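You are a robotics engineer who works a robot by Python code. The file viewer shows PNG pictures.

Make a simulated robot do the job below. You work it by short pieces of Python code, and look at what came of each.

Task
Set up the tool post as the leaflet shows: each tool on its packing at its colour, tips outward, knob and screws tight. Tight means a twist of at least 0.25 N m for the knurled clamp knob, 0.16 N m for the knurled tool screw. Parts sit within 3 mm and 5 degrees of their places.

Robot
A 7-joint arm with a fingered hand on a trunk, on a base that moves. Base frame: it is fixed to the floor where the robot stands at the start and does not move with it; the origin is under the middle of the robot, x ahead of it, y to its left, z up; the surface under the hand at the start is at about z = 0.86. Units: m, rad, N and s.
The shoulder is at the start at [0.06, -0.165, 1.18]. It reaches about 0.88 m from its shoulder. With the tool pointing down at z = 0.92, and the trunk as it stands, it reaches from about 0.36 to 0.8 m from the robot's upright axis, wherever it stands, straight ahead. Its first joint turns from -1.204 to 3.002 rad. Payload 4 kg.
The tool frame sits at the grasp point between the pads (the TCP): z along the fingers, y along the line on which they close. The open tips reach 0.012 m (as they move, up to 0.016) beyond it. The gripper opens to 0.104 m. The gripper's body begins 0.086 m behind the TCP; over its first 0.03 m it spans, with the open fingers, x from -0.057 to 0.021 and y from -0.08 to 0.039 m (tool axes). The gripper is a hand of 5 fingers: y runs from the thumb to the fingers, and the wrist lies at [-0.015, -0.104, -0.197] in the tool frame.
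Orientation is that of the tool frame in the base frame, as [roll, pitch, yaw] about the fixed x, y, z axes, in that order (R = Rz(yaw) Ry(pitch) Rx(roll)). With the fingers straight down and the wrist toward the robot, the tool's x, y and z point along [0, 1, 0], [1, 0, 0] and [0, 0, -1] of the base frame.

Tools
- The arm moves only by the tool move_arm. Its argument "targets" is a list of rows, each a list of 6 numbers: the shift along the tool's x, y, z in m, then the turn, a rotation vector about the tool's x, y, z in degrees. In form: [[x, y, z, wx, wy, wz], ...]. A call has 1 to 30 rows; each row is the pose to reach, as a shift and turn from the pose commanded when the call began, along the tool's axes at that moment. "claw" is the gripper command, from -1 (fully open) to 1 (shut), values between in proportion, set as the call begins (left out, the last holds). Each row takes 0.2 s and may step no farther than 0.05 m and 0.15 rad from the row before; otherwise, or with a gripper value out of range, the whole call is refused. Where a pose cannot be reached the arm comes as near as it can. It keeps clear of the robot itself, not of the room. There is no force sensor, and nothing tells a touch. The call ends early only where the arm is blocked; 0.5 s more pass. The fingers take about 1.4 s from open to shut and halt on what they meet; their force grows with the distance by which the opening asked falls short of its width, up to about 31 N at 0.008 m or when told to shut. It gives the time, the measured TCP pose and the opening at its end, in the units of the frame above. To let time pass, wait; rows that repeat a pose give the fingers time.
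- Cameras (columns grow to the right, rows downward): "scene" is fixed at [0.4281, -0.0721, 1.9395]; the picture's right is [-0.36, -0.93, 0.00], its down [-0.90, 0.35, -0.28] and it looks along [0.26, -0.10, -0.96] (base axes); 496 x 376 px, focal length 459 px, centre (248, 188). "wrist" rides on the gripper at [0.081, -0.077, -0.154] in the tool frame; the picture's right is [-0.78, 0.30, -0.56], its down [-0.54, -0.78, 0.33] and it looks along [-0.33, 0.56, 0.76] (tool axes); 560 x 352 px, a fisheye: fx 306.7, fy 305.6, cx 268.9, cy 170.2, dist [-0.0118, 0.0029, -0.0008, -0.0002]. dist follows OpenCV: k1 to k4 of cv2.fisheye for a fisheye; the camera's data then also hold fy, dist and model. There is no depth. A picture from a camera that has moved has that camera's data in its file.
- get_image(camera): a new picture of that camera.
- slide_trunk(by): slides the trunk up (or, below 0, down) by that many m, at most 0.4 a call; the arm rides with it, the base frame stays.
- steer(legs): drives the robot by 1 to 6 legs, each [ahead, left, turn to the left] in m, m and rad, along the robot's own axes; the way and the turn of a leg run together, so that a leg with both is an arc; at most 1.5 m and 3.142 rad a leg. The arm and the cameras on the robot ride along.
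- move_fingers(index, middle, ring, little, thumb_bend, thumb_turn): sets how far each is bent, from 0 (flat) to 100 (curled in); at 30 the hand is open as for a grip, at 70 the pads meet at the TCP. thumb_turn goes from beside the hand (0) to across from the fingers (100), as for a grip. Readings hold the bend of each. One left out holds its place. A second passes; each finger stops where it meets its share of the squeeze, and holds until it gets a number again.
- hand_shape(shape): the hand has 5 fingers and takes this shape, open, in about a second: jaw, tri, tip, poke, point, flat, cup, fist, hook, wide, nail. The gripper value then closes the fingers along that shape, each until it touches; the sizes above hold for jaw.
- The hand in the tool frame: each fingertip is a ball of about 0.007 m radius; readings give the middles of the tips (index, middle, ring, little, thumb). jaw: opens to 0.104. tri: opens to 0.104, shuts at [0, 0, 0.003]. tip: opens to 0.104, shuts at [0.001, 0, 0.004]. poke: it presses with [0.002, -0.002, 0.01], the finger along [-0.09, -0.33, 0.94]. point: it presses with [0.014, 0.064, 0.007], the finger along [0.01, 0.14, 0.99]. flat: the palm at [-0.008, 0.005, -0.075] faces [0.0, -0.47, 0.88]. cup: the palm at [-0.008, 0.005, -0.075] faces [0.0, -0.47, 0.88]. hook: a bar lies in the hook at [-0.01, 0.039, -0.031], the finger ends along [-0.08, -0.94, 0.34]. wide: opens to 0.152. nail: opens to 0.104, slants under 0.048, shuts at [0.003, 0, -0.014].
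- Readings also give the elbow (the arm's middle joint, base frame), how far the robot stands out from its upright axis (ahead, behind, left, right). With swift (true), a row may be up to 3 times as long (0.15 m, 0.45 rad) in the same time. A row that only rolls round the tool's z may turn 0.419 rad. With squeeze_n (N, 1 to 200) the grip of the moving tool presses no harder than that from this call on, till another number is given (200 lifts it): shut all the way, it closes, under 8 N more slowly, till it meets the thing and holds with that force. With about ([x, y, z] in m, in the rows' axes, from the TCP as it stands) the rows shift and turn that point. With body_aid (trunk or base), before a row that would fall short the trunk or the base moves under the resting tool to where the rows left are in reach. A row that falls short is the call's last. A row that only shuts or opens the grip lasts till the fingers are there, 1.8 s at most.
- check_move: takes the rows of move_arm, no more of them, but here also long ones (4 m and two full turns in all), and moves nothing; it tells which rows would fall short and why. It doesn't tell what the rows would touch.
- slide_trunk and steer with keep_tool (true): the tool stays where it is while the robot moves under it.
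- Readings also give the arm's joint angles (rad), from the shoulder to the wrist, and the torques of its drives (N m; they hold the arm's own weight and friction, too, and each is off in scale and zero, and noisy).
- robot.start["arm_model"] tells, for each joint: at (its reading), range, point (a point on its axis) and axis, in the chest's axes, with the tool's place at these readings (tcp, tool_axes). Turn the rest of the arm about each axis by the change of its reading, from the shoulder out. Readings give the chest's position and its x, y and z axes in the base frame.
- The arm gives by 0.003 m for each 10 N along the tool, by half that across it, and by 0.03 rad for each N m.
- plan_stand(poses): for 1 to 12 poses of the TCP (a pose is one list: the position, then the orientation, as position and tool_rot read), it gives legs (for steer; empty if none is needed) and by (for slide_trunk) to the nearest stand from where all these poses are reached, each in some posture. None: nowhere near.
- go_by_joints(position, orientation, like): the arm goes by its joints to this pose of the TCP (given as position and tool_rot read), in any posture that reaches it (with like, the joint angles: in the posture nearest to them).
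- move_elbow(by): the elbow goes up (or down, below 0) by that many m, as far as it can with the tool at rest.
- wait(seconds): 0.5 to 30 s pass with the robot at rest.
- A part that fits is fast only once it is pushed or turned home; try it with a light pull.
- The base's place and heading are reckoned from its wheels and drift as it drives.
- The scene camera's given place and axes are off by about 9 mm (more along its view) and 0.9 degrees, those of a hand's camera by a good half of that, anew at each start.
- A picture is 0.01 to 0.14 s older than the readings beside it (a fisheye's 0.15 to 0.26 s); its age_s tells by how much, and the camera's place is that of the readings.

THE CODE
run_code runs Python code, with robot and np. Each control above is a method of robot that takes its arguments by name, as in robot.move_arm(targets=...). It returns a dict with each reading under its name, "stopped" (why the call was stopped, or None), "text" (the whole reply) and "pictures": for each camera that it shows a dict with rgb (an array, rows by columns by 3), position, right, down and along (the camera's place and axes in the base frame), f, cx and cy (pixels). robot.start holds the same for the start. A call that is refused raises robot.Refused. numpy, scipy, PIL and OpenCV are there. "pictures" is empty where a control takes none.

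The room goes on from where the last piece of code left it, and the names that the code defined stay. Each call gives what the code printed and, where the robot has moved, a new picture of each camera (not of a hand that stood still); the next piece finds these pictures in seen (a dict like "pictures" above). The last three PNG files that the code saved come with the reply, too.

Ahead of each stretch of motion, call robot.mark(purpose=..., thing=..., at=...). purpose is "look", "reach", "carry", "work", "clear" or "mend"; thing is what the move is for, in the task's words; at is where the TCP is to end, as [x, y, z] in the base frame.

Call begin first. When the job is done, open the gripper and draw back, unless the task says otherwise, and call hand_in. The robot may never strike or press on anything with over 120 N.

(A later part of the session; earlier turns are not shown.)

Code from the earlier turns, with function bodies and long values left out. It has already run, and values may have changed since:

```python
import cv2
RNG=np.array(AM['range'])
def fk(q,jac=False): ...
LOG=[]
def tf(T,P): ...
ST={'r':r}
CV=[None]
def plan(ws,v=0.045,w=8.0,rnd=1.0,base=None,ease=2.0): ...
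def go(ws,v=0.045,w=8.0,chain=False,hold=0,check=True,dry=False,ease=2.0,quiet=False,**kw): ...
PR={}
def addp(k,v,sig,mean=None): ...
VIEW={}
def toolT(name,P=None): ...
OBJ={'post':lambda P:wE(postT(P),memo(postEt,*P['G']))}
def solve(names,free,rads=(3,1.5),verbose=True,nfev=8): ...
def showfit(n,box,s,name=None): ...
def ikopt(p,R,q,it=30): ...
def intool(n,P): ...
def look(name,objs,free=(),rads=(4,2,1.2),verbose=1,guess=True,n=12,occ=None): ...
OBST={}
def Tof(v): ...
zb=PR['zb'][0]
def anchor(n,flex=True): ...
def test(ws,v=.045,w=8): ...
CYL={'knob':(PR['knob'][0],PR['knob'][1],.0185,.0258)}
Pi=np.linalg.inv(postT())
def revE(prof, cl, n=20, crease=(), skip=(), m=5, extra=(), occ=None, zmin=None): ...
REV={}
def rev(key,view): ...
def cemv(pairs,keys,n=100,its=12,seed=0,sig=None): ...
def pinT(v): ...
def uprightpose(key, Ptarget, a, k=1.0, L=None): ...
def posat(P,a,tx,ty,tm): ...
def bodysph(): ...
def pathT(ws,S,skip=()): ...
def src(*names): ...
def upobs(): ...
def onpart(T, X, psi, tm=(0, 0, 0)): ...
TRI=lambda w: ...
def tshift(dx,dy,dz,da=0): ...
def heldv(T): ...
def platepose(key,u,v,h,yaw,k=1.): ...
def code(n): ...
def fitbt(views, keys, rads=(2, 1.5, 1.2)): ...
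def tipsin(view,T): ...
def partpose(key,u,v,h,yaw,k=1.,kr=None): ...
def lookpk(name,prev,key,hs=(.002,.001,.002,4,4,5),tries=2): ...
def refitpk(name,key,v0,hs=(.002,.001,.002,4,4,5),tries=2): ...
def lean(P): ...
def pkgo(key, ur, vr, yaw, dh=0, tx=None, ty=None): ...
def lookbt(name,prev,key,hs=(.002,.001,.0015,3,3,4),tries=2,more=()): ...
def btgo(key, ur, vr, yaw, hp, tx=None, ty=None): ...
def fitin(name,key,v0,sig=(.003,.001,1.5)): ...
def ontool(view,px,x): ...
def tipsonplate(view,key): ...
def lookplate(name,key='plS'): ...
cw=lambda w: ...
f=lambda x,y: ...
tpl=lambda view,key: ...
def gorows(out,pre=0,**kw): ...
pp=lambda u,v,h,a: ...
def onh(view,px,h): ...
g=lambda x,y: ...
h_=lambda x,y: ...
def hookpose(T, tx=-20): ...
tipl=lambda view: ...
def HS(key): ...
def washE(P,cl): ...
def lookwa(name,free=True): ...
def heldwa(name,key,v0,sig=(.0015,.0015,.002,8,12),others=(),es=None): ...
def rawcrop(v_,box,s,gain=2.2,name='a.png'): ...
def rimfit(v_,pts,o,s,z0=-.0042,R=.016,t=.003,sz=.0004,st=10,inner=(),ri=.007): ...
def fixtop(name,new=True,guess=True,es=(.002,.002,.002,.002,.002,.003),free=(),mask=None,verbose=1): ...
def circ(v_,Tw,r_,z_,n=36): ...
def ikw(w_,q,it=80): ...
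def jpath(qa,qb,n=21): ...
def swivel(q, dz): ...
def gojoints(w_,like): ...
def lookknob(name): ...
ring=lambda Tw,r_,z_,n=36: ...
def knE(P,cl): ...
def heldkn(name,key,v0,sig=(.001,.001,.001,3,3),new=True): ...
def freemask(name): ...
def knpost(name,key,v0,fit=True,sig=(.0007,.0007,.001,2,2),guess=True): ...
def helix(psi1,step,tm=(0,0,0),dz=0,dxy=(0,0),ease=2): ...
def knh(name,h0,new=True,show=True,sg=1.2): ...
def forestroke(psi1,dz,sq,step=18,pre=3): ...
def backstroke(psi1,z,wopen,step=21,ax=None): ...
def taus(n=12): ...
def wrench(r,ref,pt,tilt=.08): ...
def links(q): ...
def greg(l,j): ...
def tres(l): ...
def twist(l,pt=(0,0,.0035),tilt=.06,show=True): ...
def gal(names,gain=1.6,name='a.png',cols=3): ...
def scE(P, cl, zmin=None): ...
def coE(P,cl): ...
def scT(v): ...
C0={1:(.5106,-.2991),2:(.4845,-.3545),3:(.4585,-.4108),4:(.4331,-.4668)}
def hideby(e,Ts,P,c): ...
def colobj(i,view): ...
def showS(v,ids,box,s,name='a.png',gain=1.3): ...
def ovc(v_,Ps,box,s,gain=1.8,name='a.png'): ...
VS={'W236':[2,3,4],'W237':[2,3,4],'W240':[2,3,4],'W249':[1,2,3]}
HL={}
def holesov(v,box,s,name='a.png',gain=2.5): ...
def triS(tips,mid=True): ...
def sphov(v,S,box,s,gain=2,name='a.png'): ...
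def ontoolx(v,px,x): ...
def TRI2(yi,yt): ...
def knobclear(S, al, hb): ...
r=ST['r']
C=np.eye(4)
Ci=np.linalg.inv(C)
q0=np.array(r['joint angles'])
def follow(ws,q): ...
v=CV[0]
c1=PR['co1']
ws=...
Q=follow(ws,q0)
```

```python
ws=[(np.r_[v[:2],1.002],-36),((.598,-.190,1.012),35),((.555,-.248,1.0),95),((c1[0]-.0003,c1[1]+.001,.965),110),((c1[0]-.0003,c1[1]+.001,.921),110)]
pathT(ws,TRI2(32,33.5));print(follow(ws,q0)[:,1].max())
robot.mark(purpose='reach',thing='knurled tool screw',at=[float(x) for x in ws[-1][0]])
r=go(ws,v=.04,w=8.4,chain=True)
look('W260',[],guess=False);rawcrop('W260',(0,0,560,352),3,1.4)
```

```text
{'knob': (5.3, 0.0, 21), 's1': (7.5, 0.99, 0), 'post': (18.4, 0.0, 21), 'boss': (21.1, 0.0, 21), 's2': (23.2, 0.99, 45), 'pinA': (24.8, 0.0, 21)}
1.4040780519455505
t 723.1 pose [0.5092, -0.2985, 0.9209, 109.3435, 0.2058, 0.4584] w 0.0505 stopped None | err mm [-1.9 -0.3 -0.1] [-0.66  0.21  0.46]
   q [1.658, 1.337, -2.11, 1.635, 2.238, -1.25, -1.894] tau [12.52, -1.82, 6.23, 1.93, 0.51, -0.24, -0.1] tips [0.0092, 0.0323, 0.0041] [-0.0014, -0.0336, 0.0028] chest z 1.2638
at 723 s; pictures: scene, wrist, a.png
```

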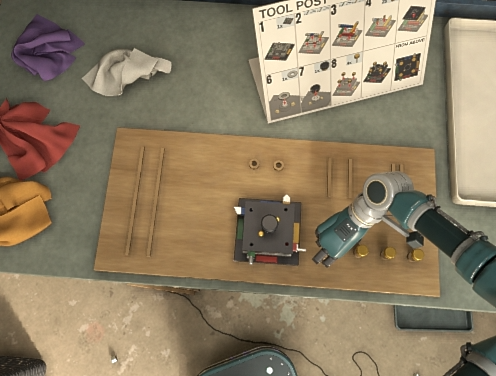

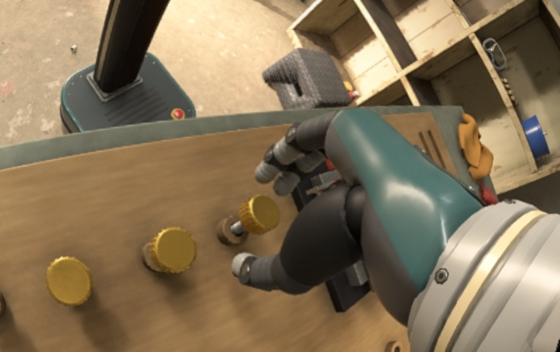

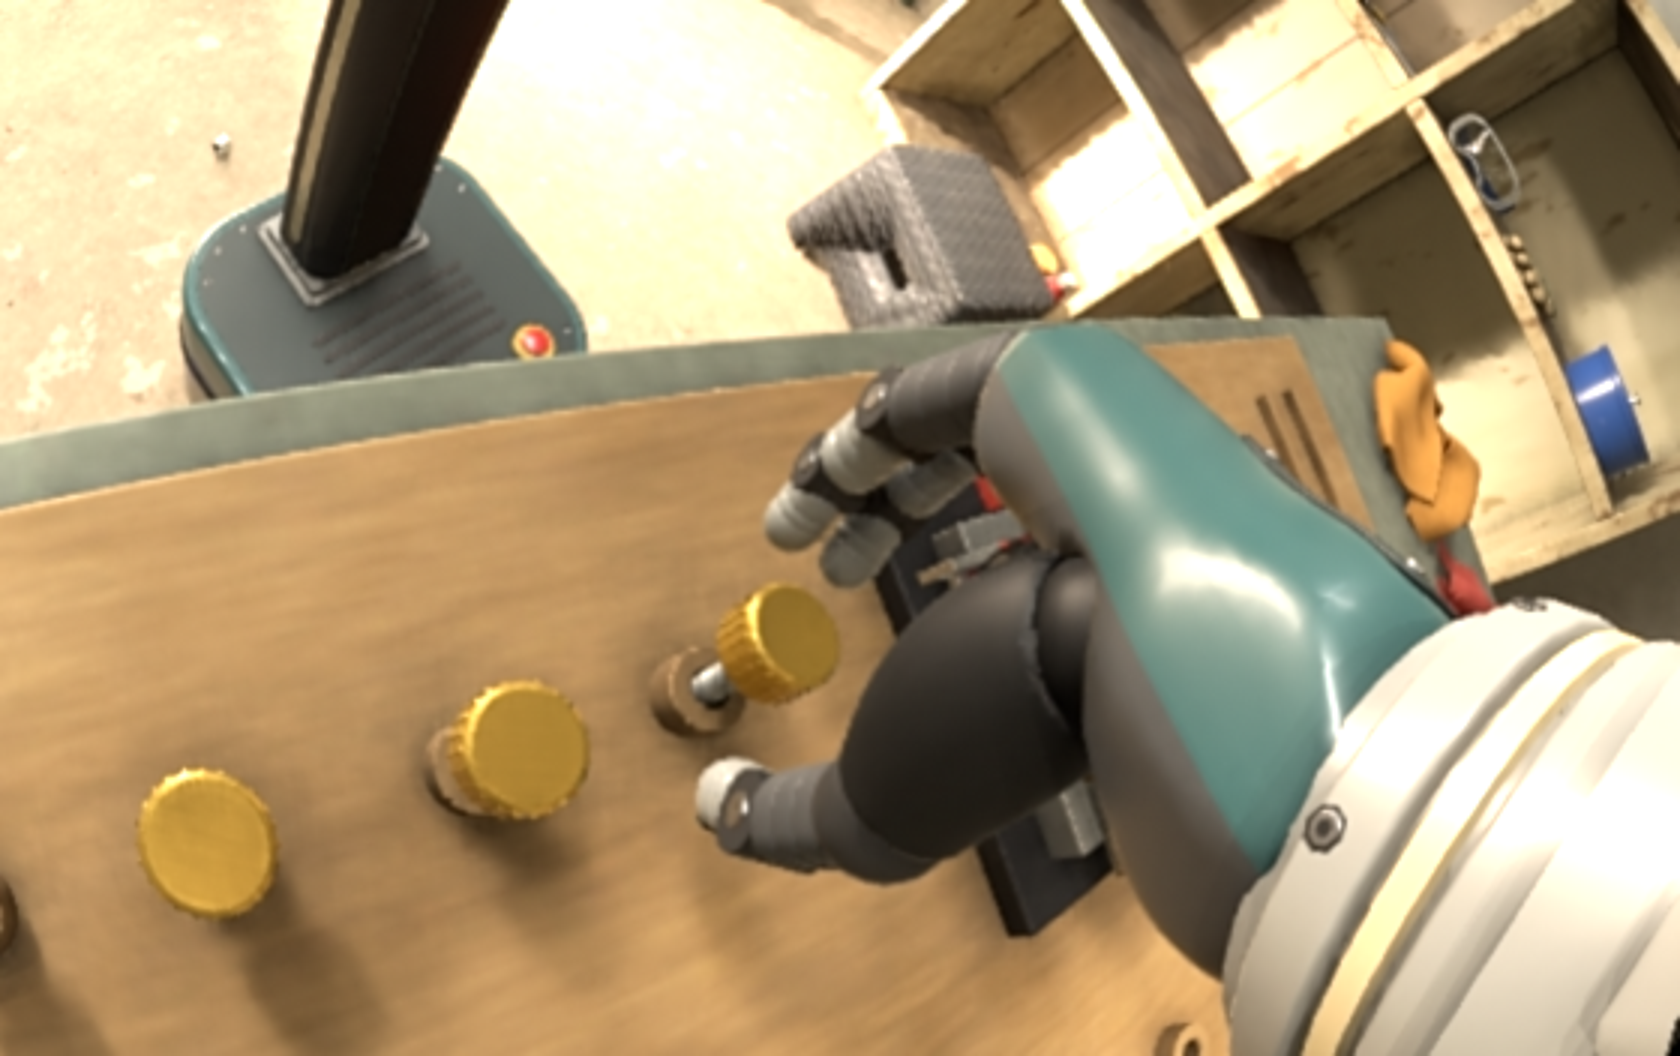

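```python
def fitscrews(v,ids,cols,free=(),es=(.002,.002,.002,.001,.001,.002),others=()):
    ob=[rev('sc%d'%i,v) for i in ids]+[colobj(i,v) for i in cols]+list(others)
    print(cemv([(v,o) for o in ob],['e_'+v],n=50,its=9,sig=es));VIEW[v].update(objs=ob,M={});solve([v],list(free),(2,1.5,1.1))
fitscrews('W260',[1,2,3],[1,2])
VS['W260']=[1,2,3]
solve(list(VS),['SC','CO']+['sc%d'%i for i in C0]+['co%d'%i for i in C0],(1.5,1.1))
showS('W260',[1,2,3],(30,150,330,320),5)
T1=scT(PR['sc1']);print('head mid',intool('W260',tf(T1,[0,0,-.0068]))*1000,'tip',intool('W260',tf(T1,[0,0,-.051]))*1000,'collar top',intool('W260',np.r_[PR['co1'],zb+.014])*1000)
```

```text
(np.float64(130.1), array([ 0.0003, -0.0011, -0.0006, -0.0004, -0.0005, -0.0012]))
e_W260 [ 0.0002 -0.0008 -0.0013  0.0023 -0.0016 -0.0042] +- [0.0001 0.0001 0.0001 0.0014 0.0016 0.0007]
{'W260': (233, 0.43)} cost 147.9 7.5
SC [0.0126 0.0013 0.0137 0.0041] +- [0.     0.     0.0001 0.0001]
CO [0.0108 0.0143 0.0054] +- [0.     0.0001 0.    ]
sc1 [ 0.5088 -0.2925  0.9199 -9.9379 -2.9935] +- [0.0002 0.0002 0.0002 0.4666 0.4469]
sc2 [ 0.4851 -0.3551  0.9203  0.9347 -0.4725] +- [0.0003 0.0002 0.0002 0.3059 0.2838]
sc3 [ 0.4587 -0.4111  0.9211  0.3146  0.5912] +- [0.0003 0.0003 0.0002 0.2891 0.2141]
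sc4 [ 0.4326 -0.4666  0.9214  2.0828 -0.1799] +- [0.0003 0.0004 0.0003 0.309  0.2629]
co1 [ 0.5113 -0.299 ] +- [0.0002 0.0002]
co2 [ 0.4853 -0.3553] +- [0.0003 0.0002]
co3 [ 0.4591 -0.4114] +- [0.0003 0.0003]
co4 [ 0.4329 -0.4674] +- [0.0003 0.0004]
e_W236 [-0.0003 -0.0013 -0.0001 -0.     -0.0016 -0.001 ] +- [0.0004 0.0003 0.0003 0.0015 0.0013 0.0012]
e_W237 [ 0.001  -0.0004 -0.0013  0.0007  0.0005  0.0005] +- [0.0004 0.0003 0.0003 0.0014 0.0013 0.0012]
e_W240 [-0.0007 -0.0015 -0.0024 -0.0003 -0.      0.0002] +- [0.0004 0.0003 0.0004 0.0015 0.0013 0.0012]
e_W249 [ 0.0012 -0.0027 -0.0004  0.001   0.001   0.0041] +- [0.0001 0.0001 0.0002 0.0013 0.0013 0.0009]
e_W260 [ 0.0004 -0.001   0.0001  0.0005 -0.0019 -0.0002] +- [0.0003 0.0003 0.0004 0.0016 0.0017 0.0013]
{'W236': (318, 0.3), 'W237': (316, 0.25), 'W240': (347, 0.29), 'W249': (471, 0.26), 'W260': (255, 0.29)} cost 768.2 29.7
head mid [-0.2683  5.8334  7.7008] tip [-0.1567 -1.9211 51.2184] collar top [-0.6349  0.2326 37.4683]
at 723 s; pictures: a.png
```

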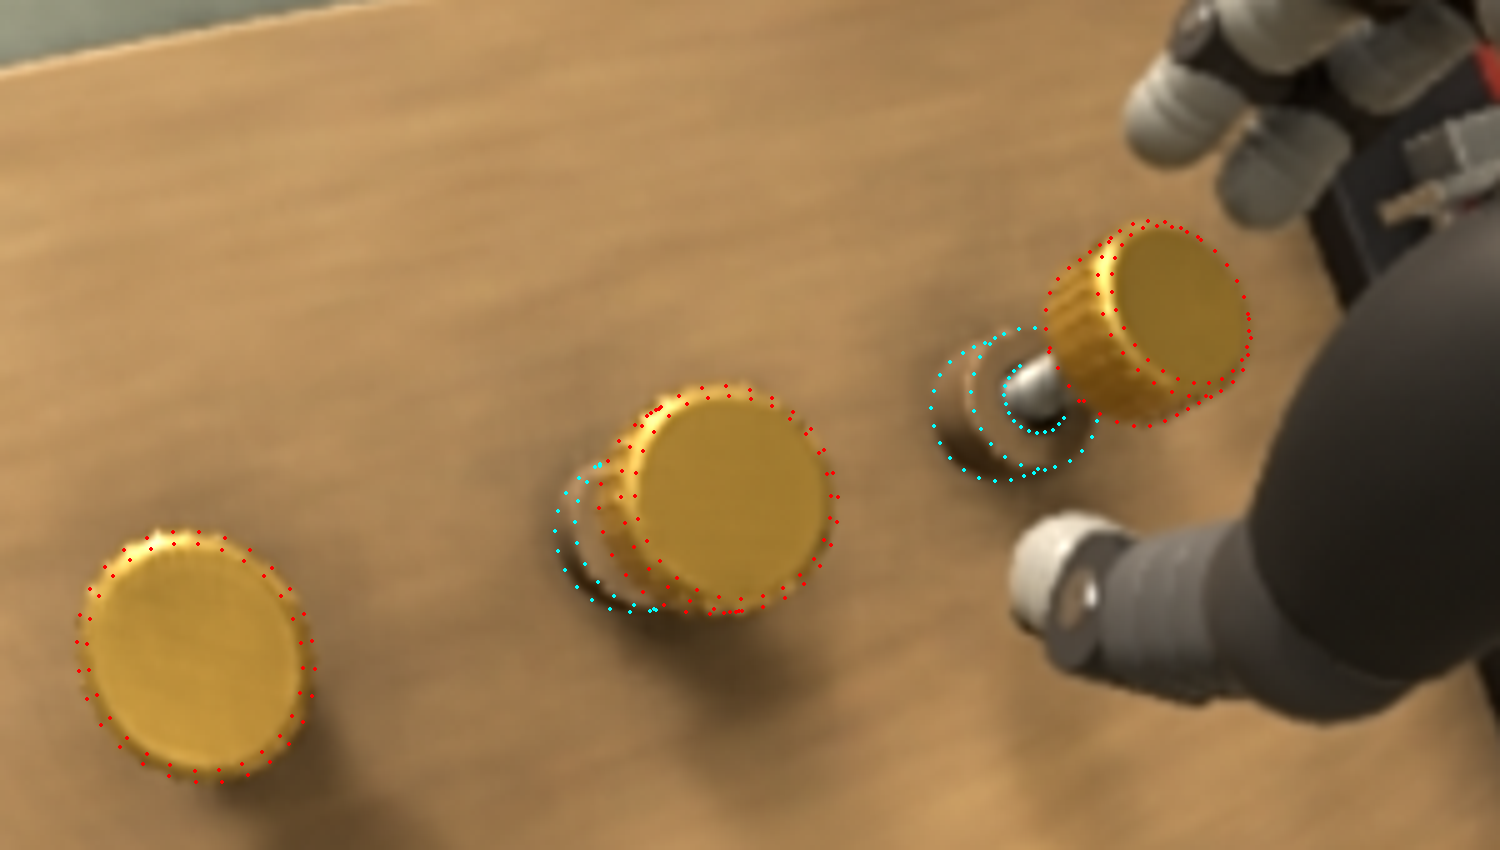

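```python
anchor('W260',flex=False)
r=go([tshift(0,0,2.5)],chain=True,hold=5,ease=1,claw=1,squeeze_n=16)
print(r['fingertips'])
o_=None
look('W261',[],guess=True);rawcrop('W261',(180,130,360,310),6,1.4)
```

```text
t 725.0 pose [0.5094, -0.2982, 0.9191, 109.3435, 0.2058, 0.4584] w 0.0182 stopped None | err mm [-1.5  1.   0.6] [-0.3  -0.05  0.08]
   q [1.653, 1.335, -2.11, 1.634, 2.239, -1.244, -1.895] tau [11.83, -2.57, 6.43, 1.54, 0.6, -0.27, -0.12] tips [0.0085, 0.013, 0.0041] [-0.0001, -0.0175, 0.0035] chest z 1.2638
[[0.0085, 0.013, 0.0041], [-0.0091, 0.016, 0.0026], [-0.0247, -0.0076, -0.0573], [-0.0363, -0.0073, -0.0638], [-0.0001, -0.0175, 0.0035]]
at 725 s; pictures: scene, wrist, a.png
```

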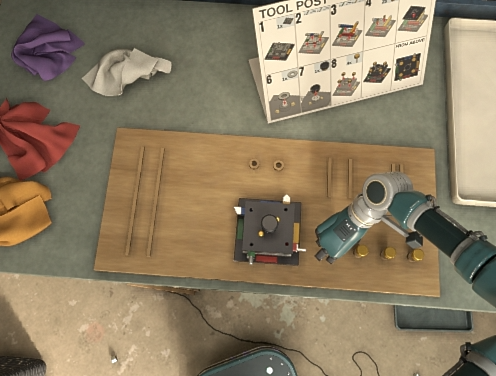

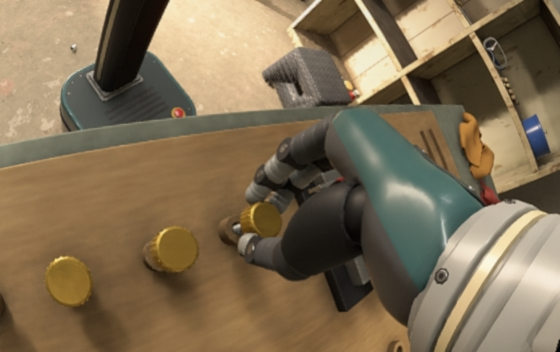

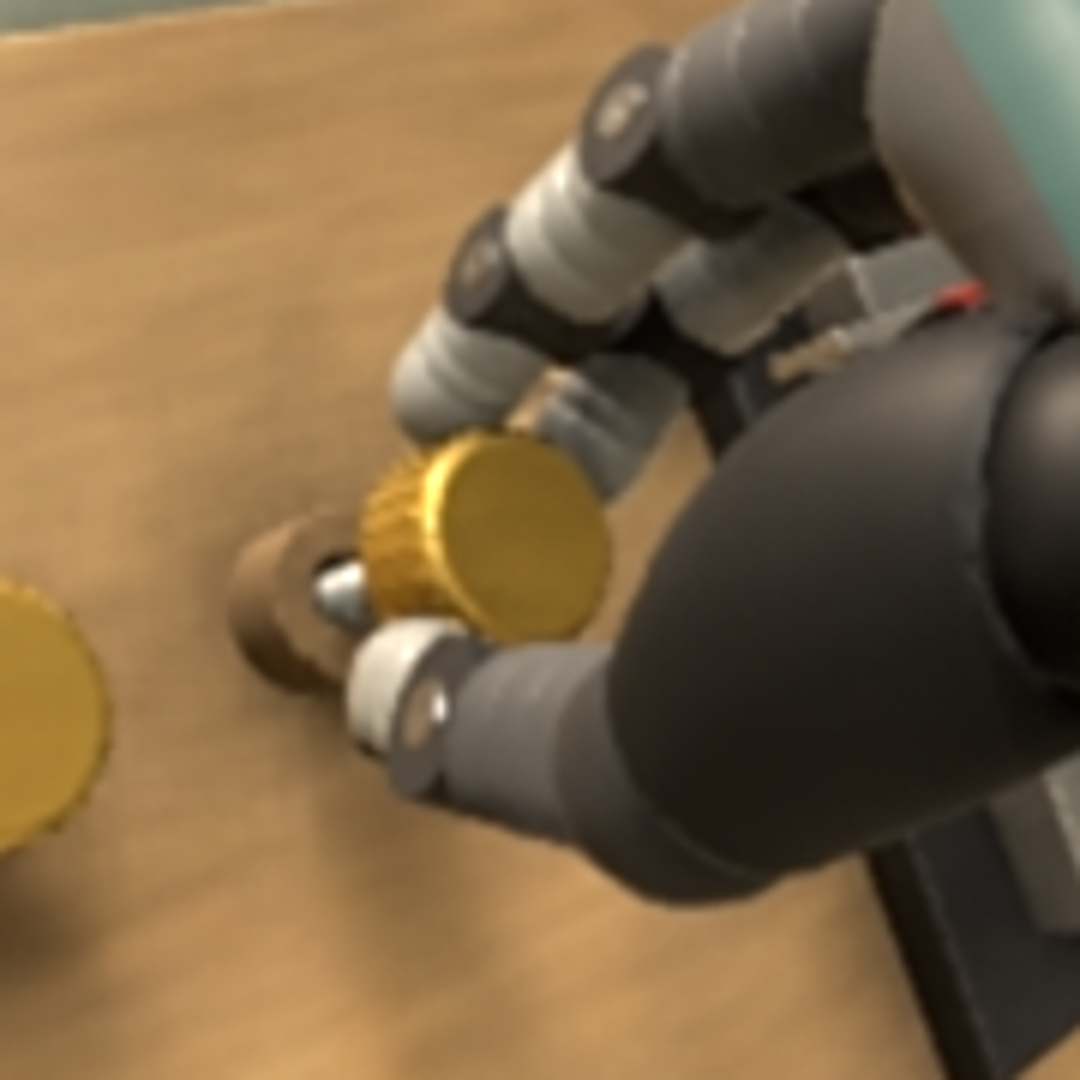

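```python
CYL.pop('s1')
v=CV[0];h2=HL[2];tm=np.array([-.001,-.001,.049])
def screwS(tm,ax=(0,0,1)):
    ax=np.array(ax,float);return np.array([np.r_[tm-ax*d,.004] for d in np.arange(.004,.036,.004)]+[np.r_[tm-ax*.044,.0135]])
hov=posat(h2+[0,0,.009],85,0,0,tm)
ws=[(v[:3]+[0,0,.03],v[3],v[4],v[5]),((.522,-.272,1.003),104),(np.r_[hov[0][:2]+[-.008,-.008],1.006],87),hov]
pathT(ws,np.r_[TRI2(17,19.5),screwS(tm)],skip=('co1','board'))
robot.mark(purpose='carry',thing='knurled tool screw',at=[float(x) for x in hov[0]])
r=go(ws,v=[.016,.035,.04,.012],w=8,chain=True)
print(r['fingertips'])
fixtop('W262',guess=False);rawcrop('W262',(130,110,360,330),5,2)
```

```text
{'top': (9.2, 0.99, 79), 'table': (9.7, 0.0, 79), 'knob': (16.3, 0.99, 42), 'pinB': (22.7, 0.99, 79), 'gt': (25.4, 0.99, 79), 's2': (25.6, 0.0, 47)}
t 727.7 pose [0.5813, -0.1238, 0.99, 85.0956, -0.2058, 0.1719] w 0.0158 stopped None | err mm [-1.9  1.7  0.7] [ 0.1  -0.21  0.17]
   q [1.801, 1.1, -2.087, 1.88, 2.166, -0.831, -1.063] tau [15.72, -2.79, 7.23, 1.68, 0.43, 0.64, -0.13] tips [0.0092, 0.0127, 0.0046] [-0.0001, -0.0175, 0.0035] chest z 1.2626
[[0.0092, 0.0127, 0.0046], [-0.0087, 0.0159, 0.0037], [-0.0256, -0.0052, -0.0653], [-0.0365, -0.0062, -0.07], [-0.0001, -0.0175, 0.0035]]
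e_W262 [-0.0002 -0.0021 -0.0002 -0.0003 -0.      0.0011] +- [0.0002 0.0002 0.0003 0.0017 0.0016 0.0014]
{'W262': (91, 0.19)} cost 33.6 2.3
at 728 s; pictures: scene, wrist, a.png
```

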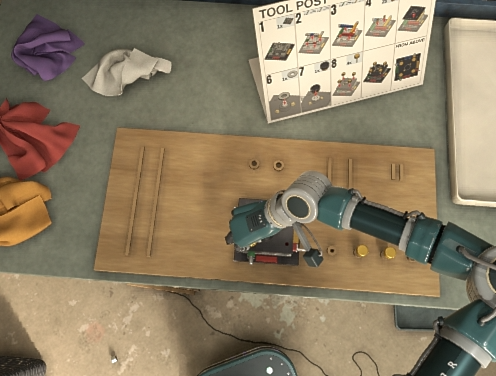

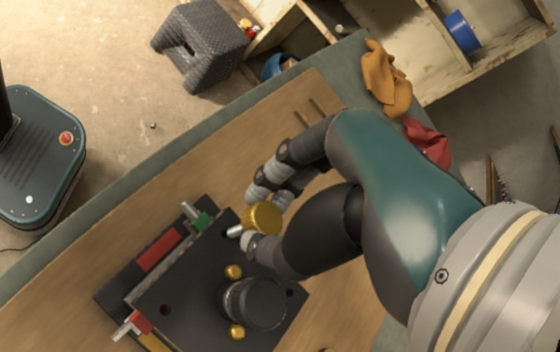

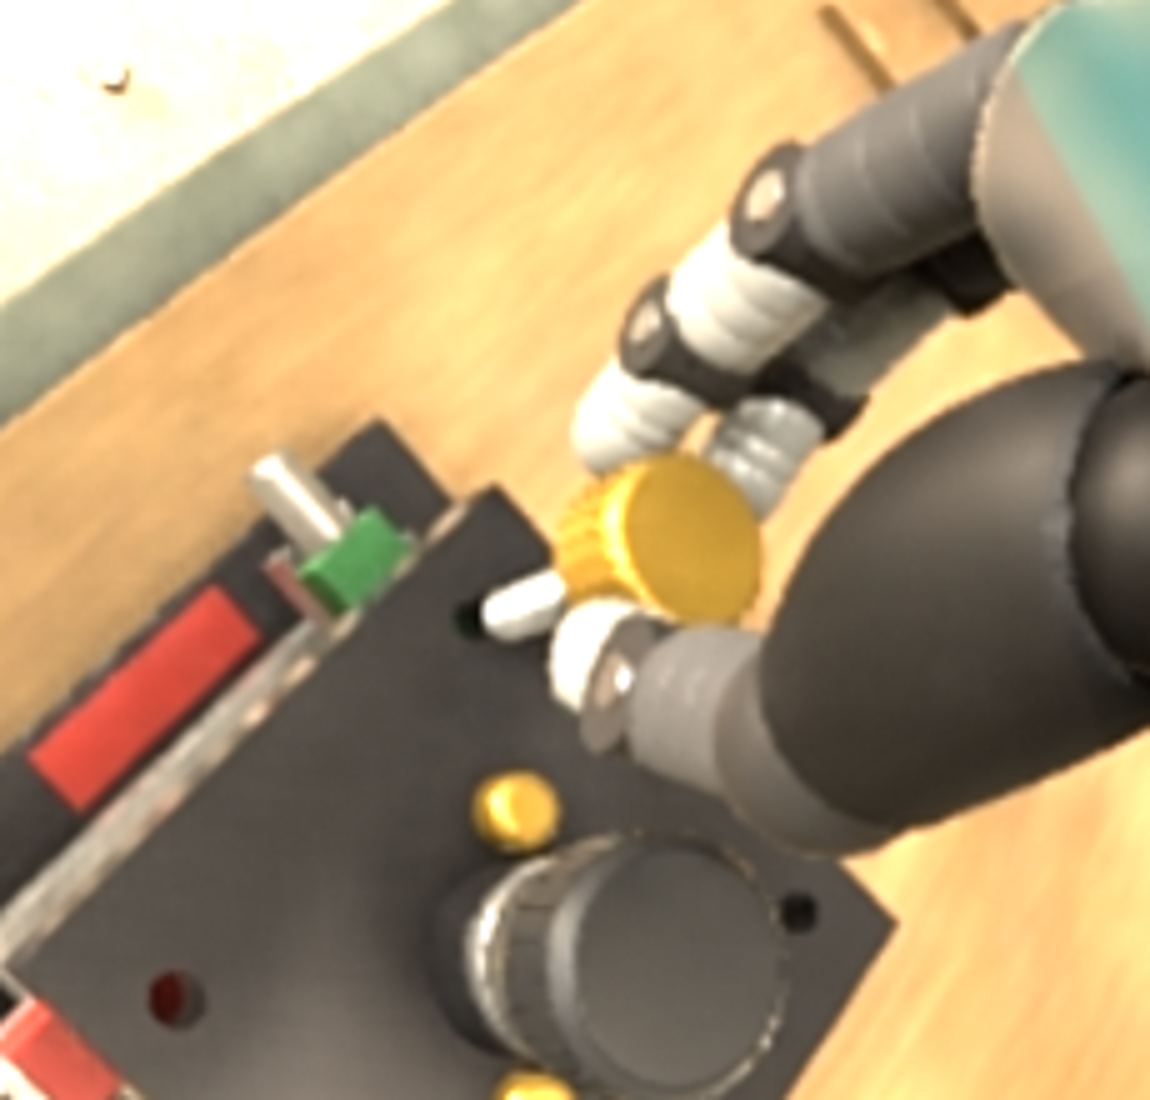

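```python
addp('SS',[.0508,.0012],[.0006,.0005])
def scF(P,cl,zmin=None):
    R,c,H,rs=P['SC'];L,ct_=P['SS'];return revE([(R-c,0),(R,-c),(R,-H),(rs,-H),(rs,-L+ct_),(rs-ct_,-L)],cl,n=28,crease=(0,1),skip=(3,),m=10,zmin=zmin)
def heldscrew(v,v0=(0,-.001,-.002,0,0),box=(205,175,305,265),show=True,zmin=None):
    key='hs'+v;base=[o for o in VIEW[v]['objs'] if not o.startswith('hs')];addp(key,v0,[.002,.002,.001,4,4]);REV[key]=((lambda P,w:toolT(w,P)@pinT(P[key])),(lambda P,cl:scF(P,cl,zmin)));o_=rev(key,v)
    print(cemv([(v,o_)],[key],n=80,its=10,sig=[.001,.001,.001,2,2]));VIEW[v]['objs']=base+[o_];solve([v],[key],(1.5,1.2,1.0))
    tip=tf(pinT(PR[key]),[0,0,-PR['SS'][0]]);print('tip in tool',(tip*1000).round(1),'post',(tf(Pi@toolT(v),tip)*1000).round(1))
    if show: showfit(v,box,11,'a.png')
    return key
k_=heldscrew('W262');print('hole in tool',intool('W262',HL[2])*1000)
rawcrop('W262',(205,175,305,265),11,1.2,'b.png')
```

```text
(np.float64(32.5), array([-0.0014, -0.0001, -0.0031,  0.3759,  0.8087]))
hsW262 [-0.0019  0.0019 -0.0021  2.9574  0.1464] +- [0.0003 0.0005 0.0007 0.4444 0.2901]
e_W262 [-0.0002 -0.0021 -0.0002 -0.0003  0.0001  0.001 ] +- [0.0002 0.0002 0.0003 0.0017 0.0016 0.0014]
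{'W262': (130, 0.19)} cost 46.7 5.8
tip in tool [-1.7 -0.7 48.6] post [-41.6  35.   71.4]
hole in tool [-1.1941  0.7876 58.1785]
at 728 s; pictures: a.png, b.png
```

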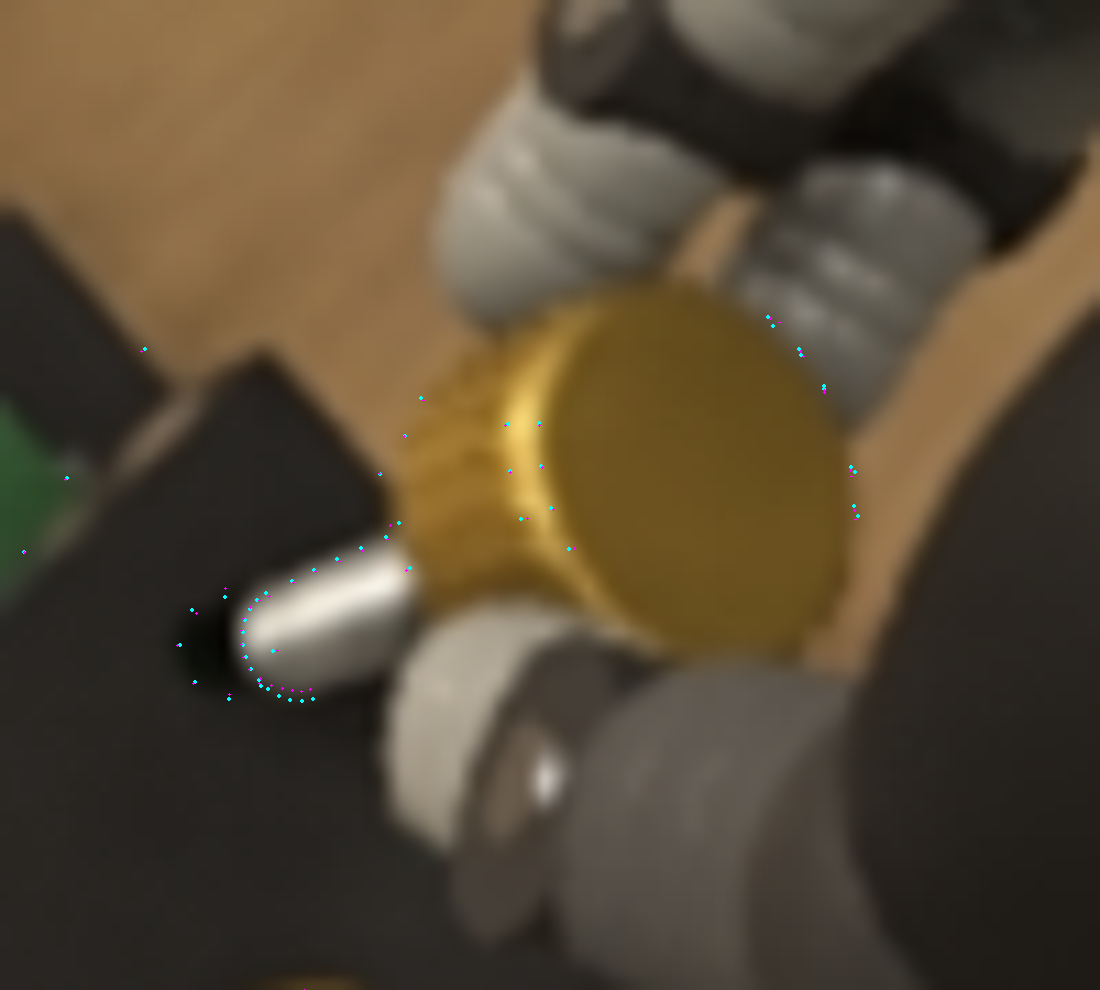

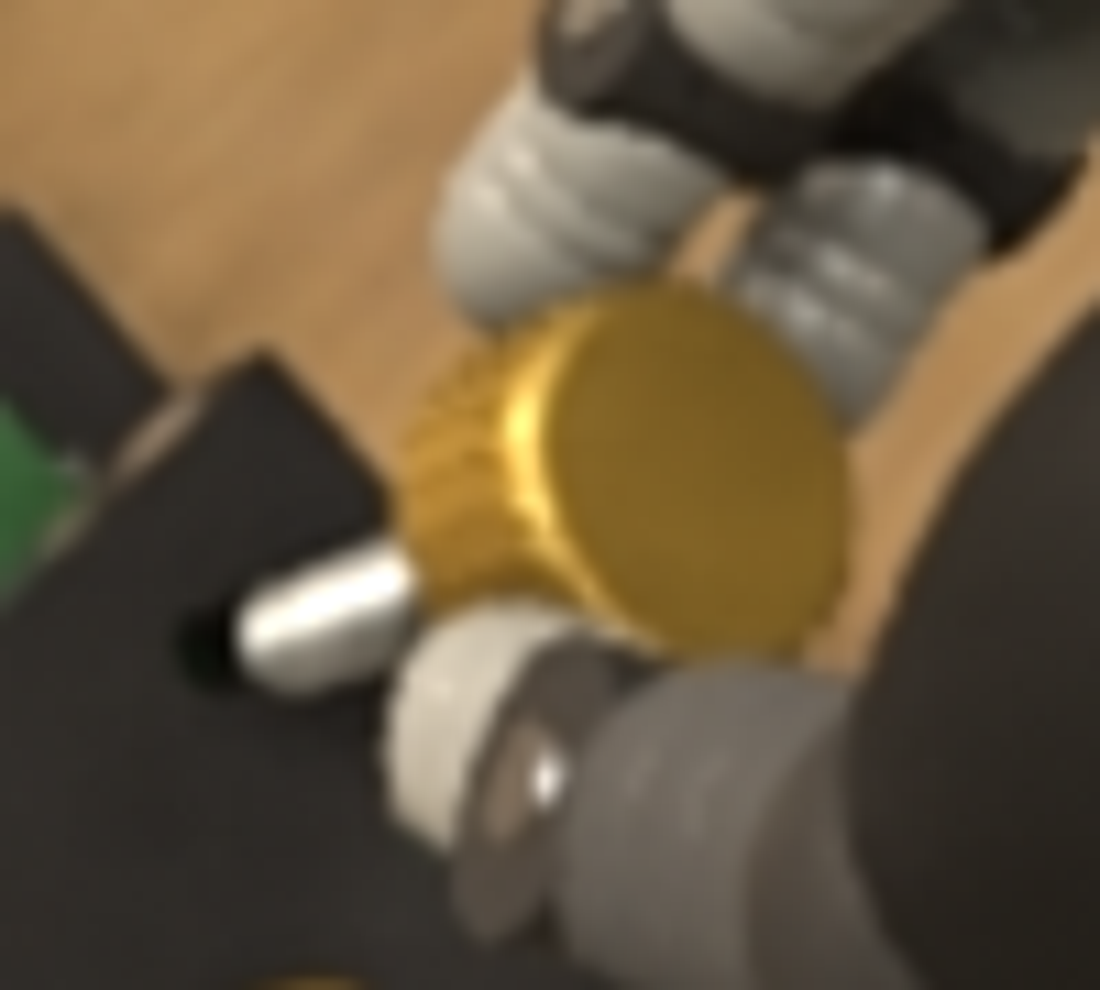

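```python
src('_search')
SPOLY=[np.array([(375,720),(385,655),(422,605),(490,586),(565,600),(640,640),(750,650),(850,668),(870,585),(940,465),(1100,295),(1600,300),(1600,1400),(700,1200),(440,990),(440,855),(385,815)],np.float32)/11+[205,175],
 np.array([(425,240),(440,180),(520,80),(530,0),(700,-300),(1300,-500),(1300,200),(1000,270),(890,400),(850,380),(790,290),(690,250),(600,265),(520,305),(490,345),(445,300)],np.float32)/11+[205,175]]
VIEW['W262']['p']['polys']=[p_.astype(np.float32) for p_ in SPOLY]
k_=heldscrew('W262',(-.0015,.0005,-.002,1.5,0))
solve(['W262'],[k_,'SS'],(1.2,1.0));print(PR['SC']);showfit('W262',(205,175,305,265),11,'a.png')
tip=tf(pinT(PR[k_]),[0,0,-PR['SS'][0]]);print(tip*1000,intool('W262',HL[2])*1000)
```

```text
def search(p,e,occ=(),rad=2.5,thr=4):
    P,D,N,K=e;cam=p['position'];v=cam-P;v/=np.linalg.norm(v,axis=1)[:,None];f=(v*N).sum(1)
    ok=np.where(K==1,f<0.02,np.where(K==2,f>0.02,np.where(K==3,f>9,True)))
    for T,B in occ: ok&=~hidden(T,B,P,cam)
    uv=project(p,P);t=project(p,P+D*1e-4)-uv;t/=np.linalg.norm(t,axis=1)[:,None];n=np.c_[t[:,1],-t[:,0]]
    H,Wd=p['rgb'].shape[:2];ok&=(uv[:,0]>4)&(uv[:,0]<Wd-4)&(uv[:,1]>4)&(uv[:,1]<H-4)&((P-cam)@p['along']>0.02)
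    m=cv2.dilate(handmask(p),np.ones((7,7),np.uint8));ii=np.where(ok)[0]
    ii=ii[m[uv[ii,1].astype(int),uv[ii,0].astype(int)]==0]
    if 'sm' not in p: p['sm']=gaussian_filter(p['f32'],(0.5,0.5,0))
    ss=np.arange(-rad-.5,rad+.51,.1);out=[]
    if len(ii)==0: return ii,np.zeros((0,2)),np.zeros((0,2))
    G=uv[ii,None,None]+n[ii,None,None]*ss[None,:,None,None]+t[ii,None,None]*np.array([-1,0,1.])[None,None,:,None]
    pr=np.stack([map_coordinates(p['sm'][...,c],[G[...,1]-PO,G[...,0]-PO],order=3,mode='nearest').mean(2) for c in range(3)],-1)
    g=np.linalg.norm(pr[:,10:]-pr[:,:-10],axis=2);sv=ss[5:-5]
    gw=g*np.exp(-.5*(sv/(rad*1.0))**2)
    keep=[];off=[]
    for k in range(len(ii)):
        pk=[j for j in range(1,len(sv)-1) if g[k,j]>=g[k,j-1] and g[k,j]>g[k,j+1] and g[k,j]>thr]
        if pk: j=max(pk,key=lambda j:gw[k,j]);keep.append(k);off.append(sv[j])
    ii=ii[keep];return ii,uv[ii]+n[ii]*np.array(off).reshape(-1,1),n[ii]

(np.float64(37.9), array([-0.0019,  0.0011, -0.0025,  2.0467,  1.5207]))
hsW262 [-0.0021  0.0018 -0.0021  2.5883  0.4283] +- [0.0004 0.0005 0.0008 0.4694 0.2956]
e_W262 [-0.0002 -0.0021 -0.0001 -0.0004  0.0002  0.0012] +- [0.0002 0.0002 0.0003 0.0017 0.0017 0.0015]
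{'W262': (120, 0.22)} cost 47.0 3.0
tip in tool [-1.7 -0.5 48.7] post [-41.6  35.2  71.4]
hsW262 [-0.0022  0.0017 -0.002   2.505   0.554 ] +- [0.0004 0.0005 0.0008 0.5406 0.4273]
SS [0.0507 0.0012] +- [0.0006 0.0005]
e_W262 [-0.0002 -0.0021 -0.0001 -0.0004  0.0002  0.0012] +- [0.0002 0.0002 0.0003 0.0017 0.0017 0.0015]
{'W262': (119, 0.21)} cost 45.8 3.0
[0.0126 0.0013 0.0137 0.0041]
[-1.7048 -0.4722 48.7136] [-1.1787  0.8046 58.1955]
at 728 s; pictures: a.png
```

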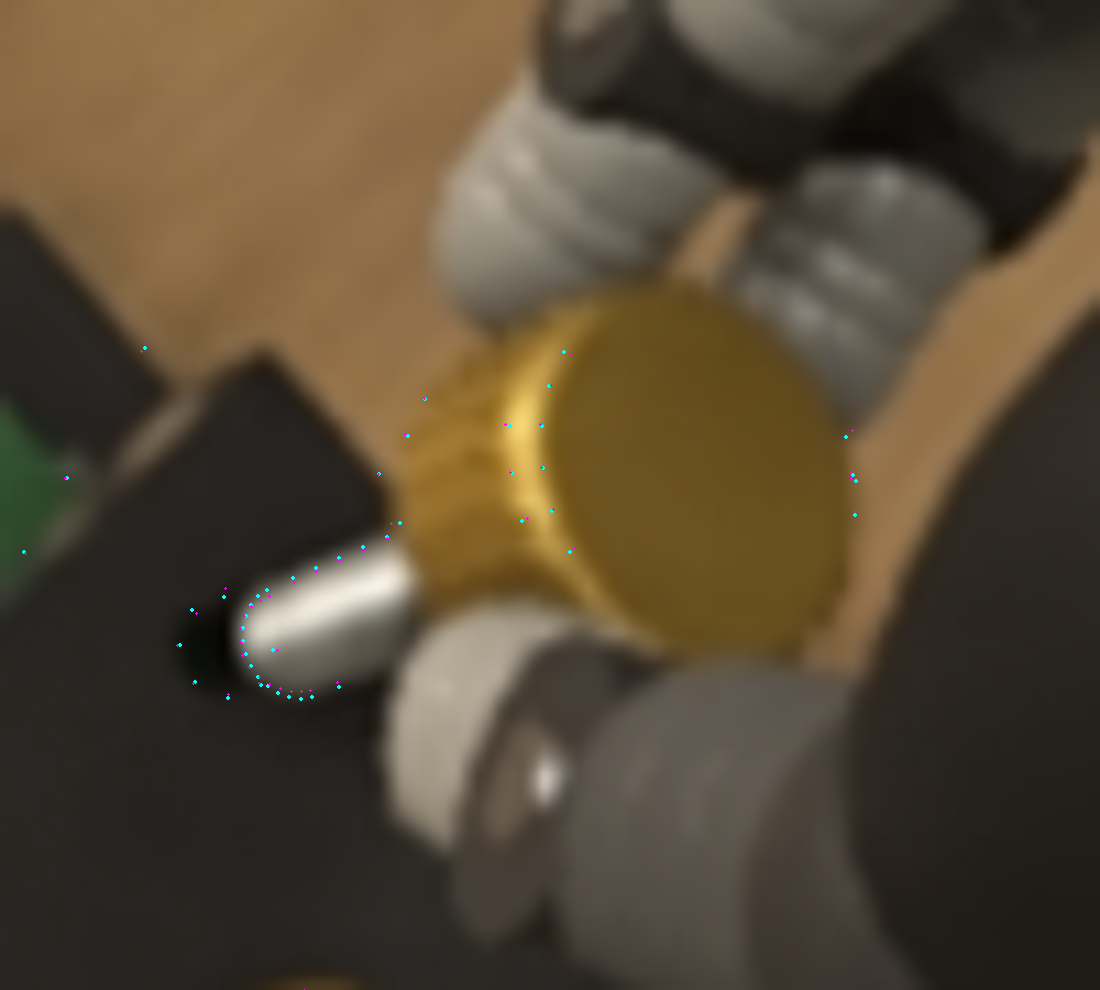

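```python
def shrink(P,d):
    m=np.zeros((352,560),np.uint8);cv2.fillPoly(m,[np.round(P).astype(np.int32)],1);m=cv2.erode(m,np.ones((2*d+1,2*d+1),np.uint8));c=max(cv2.findContours(m,cv2.RETR_EXTERNAL,cv2.CHAIN_APPROX_SIMPLE)[0],key=len);return c[:,0].astype(np.float32)
SP2=[shrink(SPOLY[0],2),shrink(SPOLY[1],5)]
VIEW['W262']['p']['polys']=SP2
k_=heldscrew('W262',(-.002,.0015,-.002,2.5,0.4),show=False)
anchor('W262',flex=False);print(CV[0])
w_=uprightpose(k_,HL[2]+[0,0,.0015],85,1.,L=PR['SS'][0]);print(w_)
robot.mark(purpose='carry',thing='knurled tool screw',at=[float(x) for x in w_[0]])
r=go([w_],v=.005,w=2,chain=True,ease=1.5)
def lookscrew(v,v0,zmin=None,show=True):
    fixtop(v,guess=True,verbose=0);VIEW[v]['p']['polys']=SP2;return heldscrew(v,v0,zmin=zmin,show=show)
k_=lookscrew('W263',PR[k_]);print('hole in tool',intool('W263',HL[2])*1000)
```

```text
(np.float64(39.6), array([-0.0018,  0.002 , -0.0021,  3.1527,  1.1461]))
hsW262 [-0.0025  0.0021 -0.0015  2.6843  0.7314] +- [0.0003 0.0004 0.0006 0.2827 0.2151]
e_W262 [-0.0002 -0.0021 -0.0002 -0.0004  0.0002  0.0013] +- [0.0002 0.0002 0.0003 0.0017 0.0016 0.0015]
{'W262': (157, 0.23)} cost 62.5 2.9
tip in tool [-1.9 -0.3 49.2] post [-41.5  35.4  70.8]
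[ 0.5831 -0.1276  0.9895 85.2068 -0.2405  0.1712]
(array([ 0.5814, -0.1284,  0.982 ]), 85, np.float64(-2.684346118812159), np.float64(-0.7313986332711352))
t 728.8 pose [0.5781, -0.1247, 0.983, 84.7166, -2.8985, -0.8598] w 0.0158 stopped None | err mm [-3.3  3.7  1. ] [-0.28 -0.21 -0.13]
   q [1.759, 1.133, -2.072, 1.888, 2.189, -0.791, -1.119] tau [15.07, -2.42, 7.38, 2.04, 0.53, 0.65, -0.15] tips [0.0092, 0.0127, 0.0046] [-0.0001, -0.0175, 0.0035] chest z 1.2626
(np.float64(40.0), array([-0.0022,  0.0024, -0.0014,  3.052 ,  1.2585]))
hsW263 [-0.0028  0.0022 -0.0011  2.6455  0.8367] +- [0.0003 0.0004 0.0006 0.2765 0.2109]
e_W263 [-0.001   0.0003 -0.0002 -0.0012  0.0011  0.0007] +- [0.0002 0.0002 0.0004 0.0017 0.0019 0.0016]
{'W263': (132, 0.25)} cost 54.2 1.5
tip in tool [-2.  -0.1 49.6] post [-45.8  37.3  63.3]
hole in tool [-4.5941 -2.2696 51.0187]
at 729 s; pictures: scene, wrist, a.png
```

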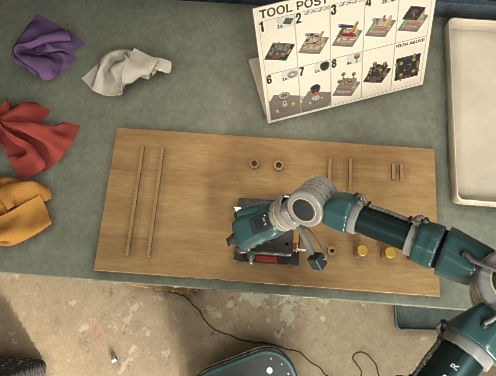

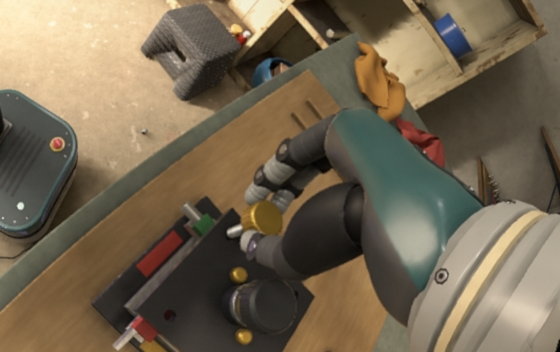

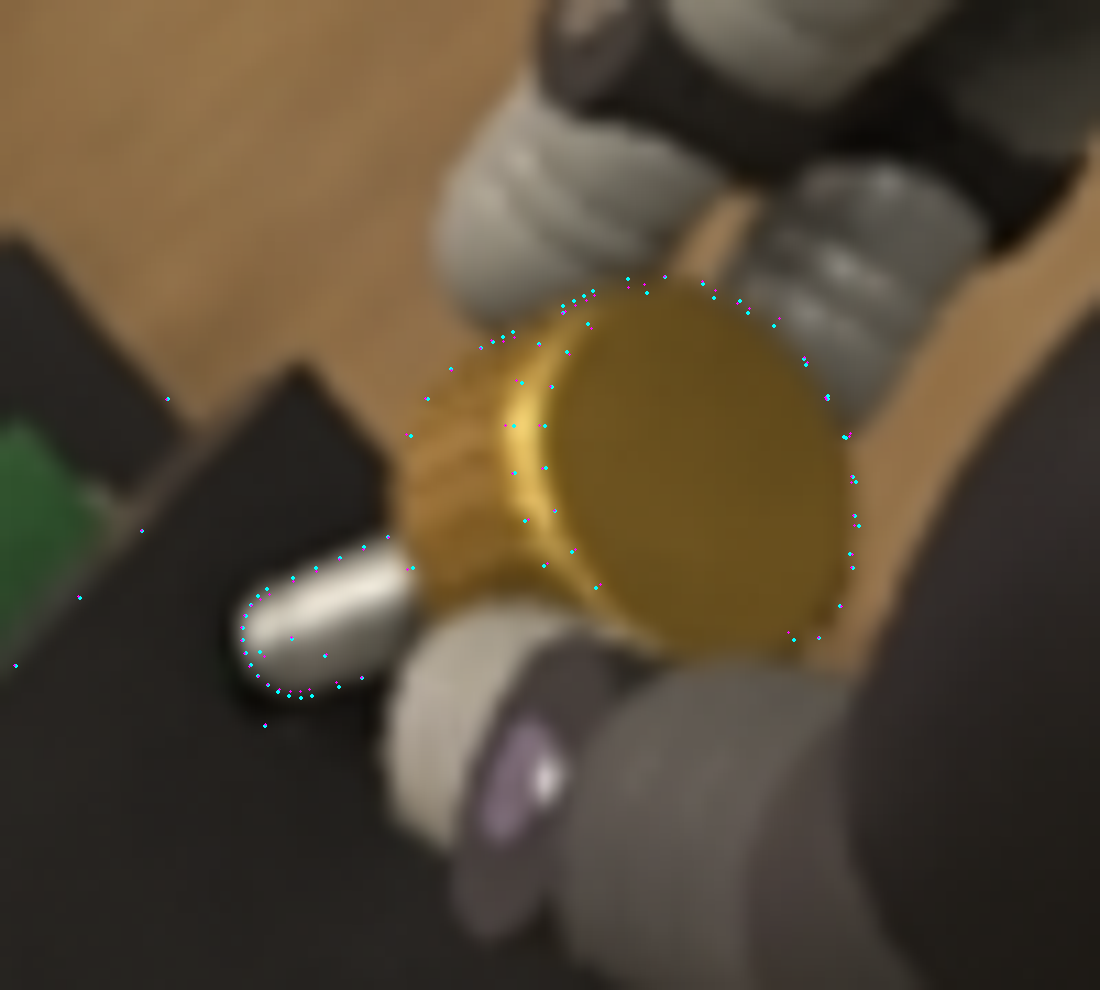

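```python
def topov(v,box,s,name='a.png',gain=3):
    e=OBJ['top'](PR);Ps=[(e[0][e[3]!=2],'red')];e=OBJ['post2'](PR);Ps.append((e[0][(e[3]!=3)&(e[0][:,2]<zb+.013)],'cyan'));return ovc(v,Ps,box,s,gain,name)
topov('W263',(80,180,330,352),6,'a.png');topov('W262',(80,180,330,352),6,'b.png')
print(LOG[-2]['joint angles'],LOG[-1]['joint angles'],LOG[-2]['chest position'],LOG[-1]['chest position'],LOG[-2]['chest axes'],LOG[-1]['chest axes'])
print(VIEW['W263']['p']['position'],VIEW['W262']['p']['position']);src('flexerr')
```

```text
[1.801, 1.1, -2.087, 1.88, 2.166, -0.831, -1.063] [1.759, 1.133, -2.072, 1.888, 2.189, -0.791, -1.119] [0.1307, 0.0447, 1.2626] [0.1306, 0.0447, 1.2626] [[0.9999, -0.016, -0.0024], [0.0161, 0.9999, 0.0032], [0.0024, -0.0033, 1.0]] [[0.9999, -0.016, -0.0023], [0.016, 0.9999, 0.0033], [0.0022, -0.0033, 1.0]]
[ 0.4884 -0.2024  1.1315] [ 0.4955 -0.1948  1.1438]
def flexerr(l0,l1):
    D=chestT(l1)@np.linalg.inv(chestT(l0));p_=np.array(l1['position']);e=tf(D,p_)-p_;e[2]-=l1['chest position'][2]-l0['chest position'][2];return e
at 729 s; pictures: a.png, b.png
```

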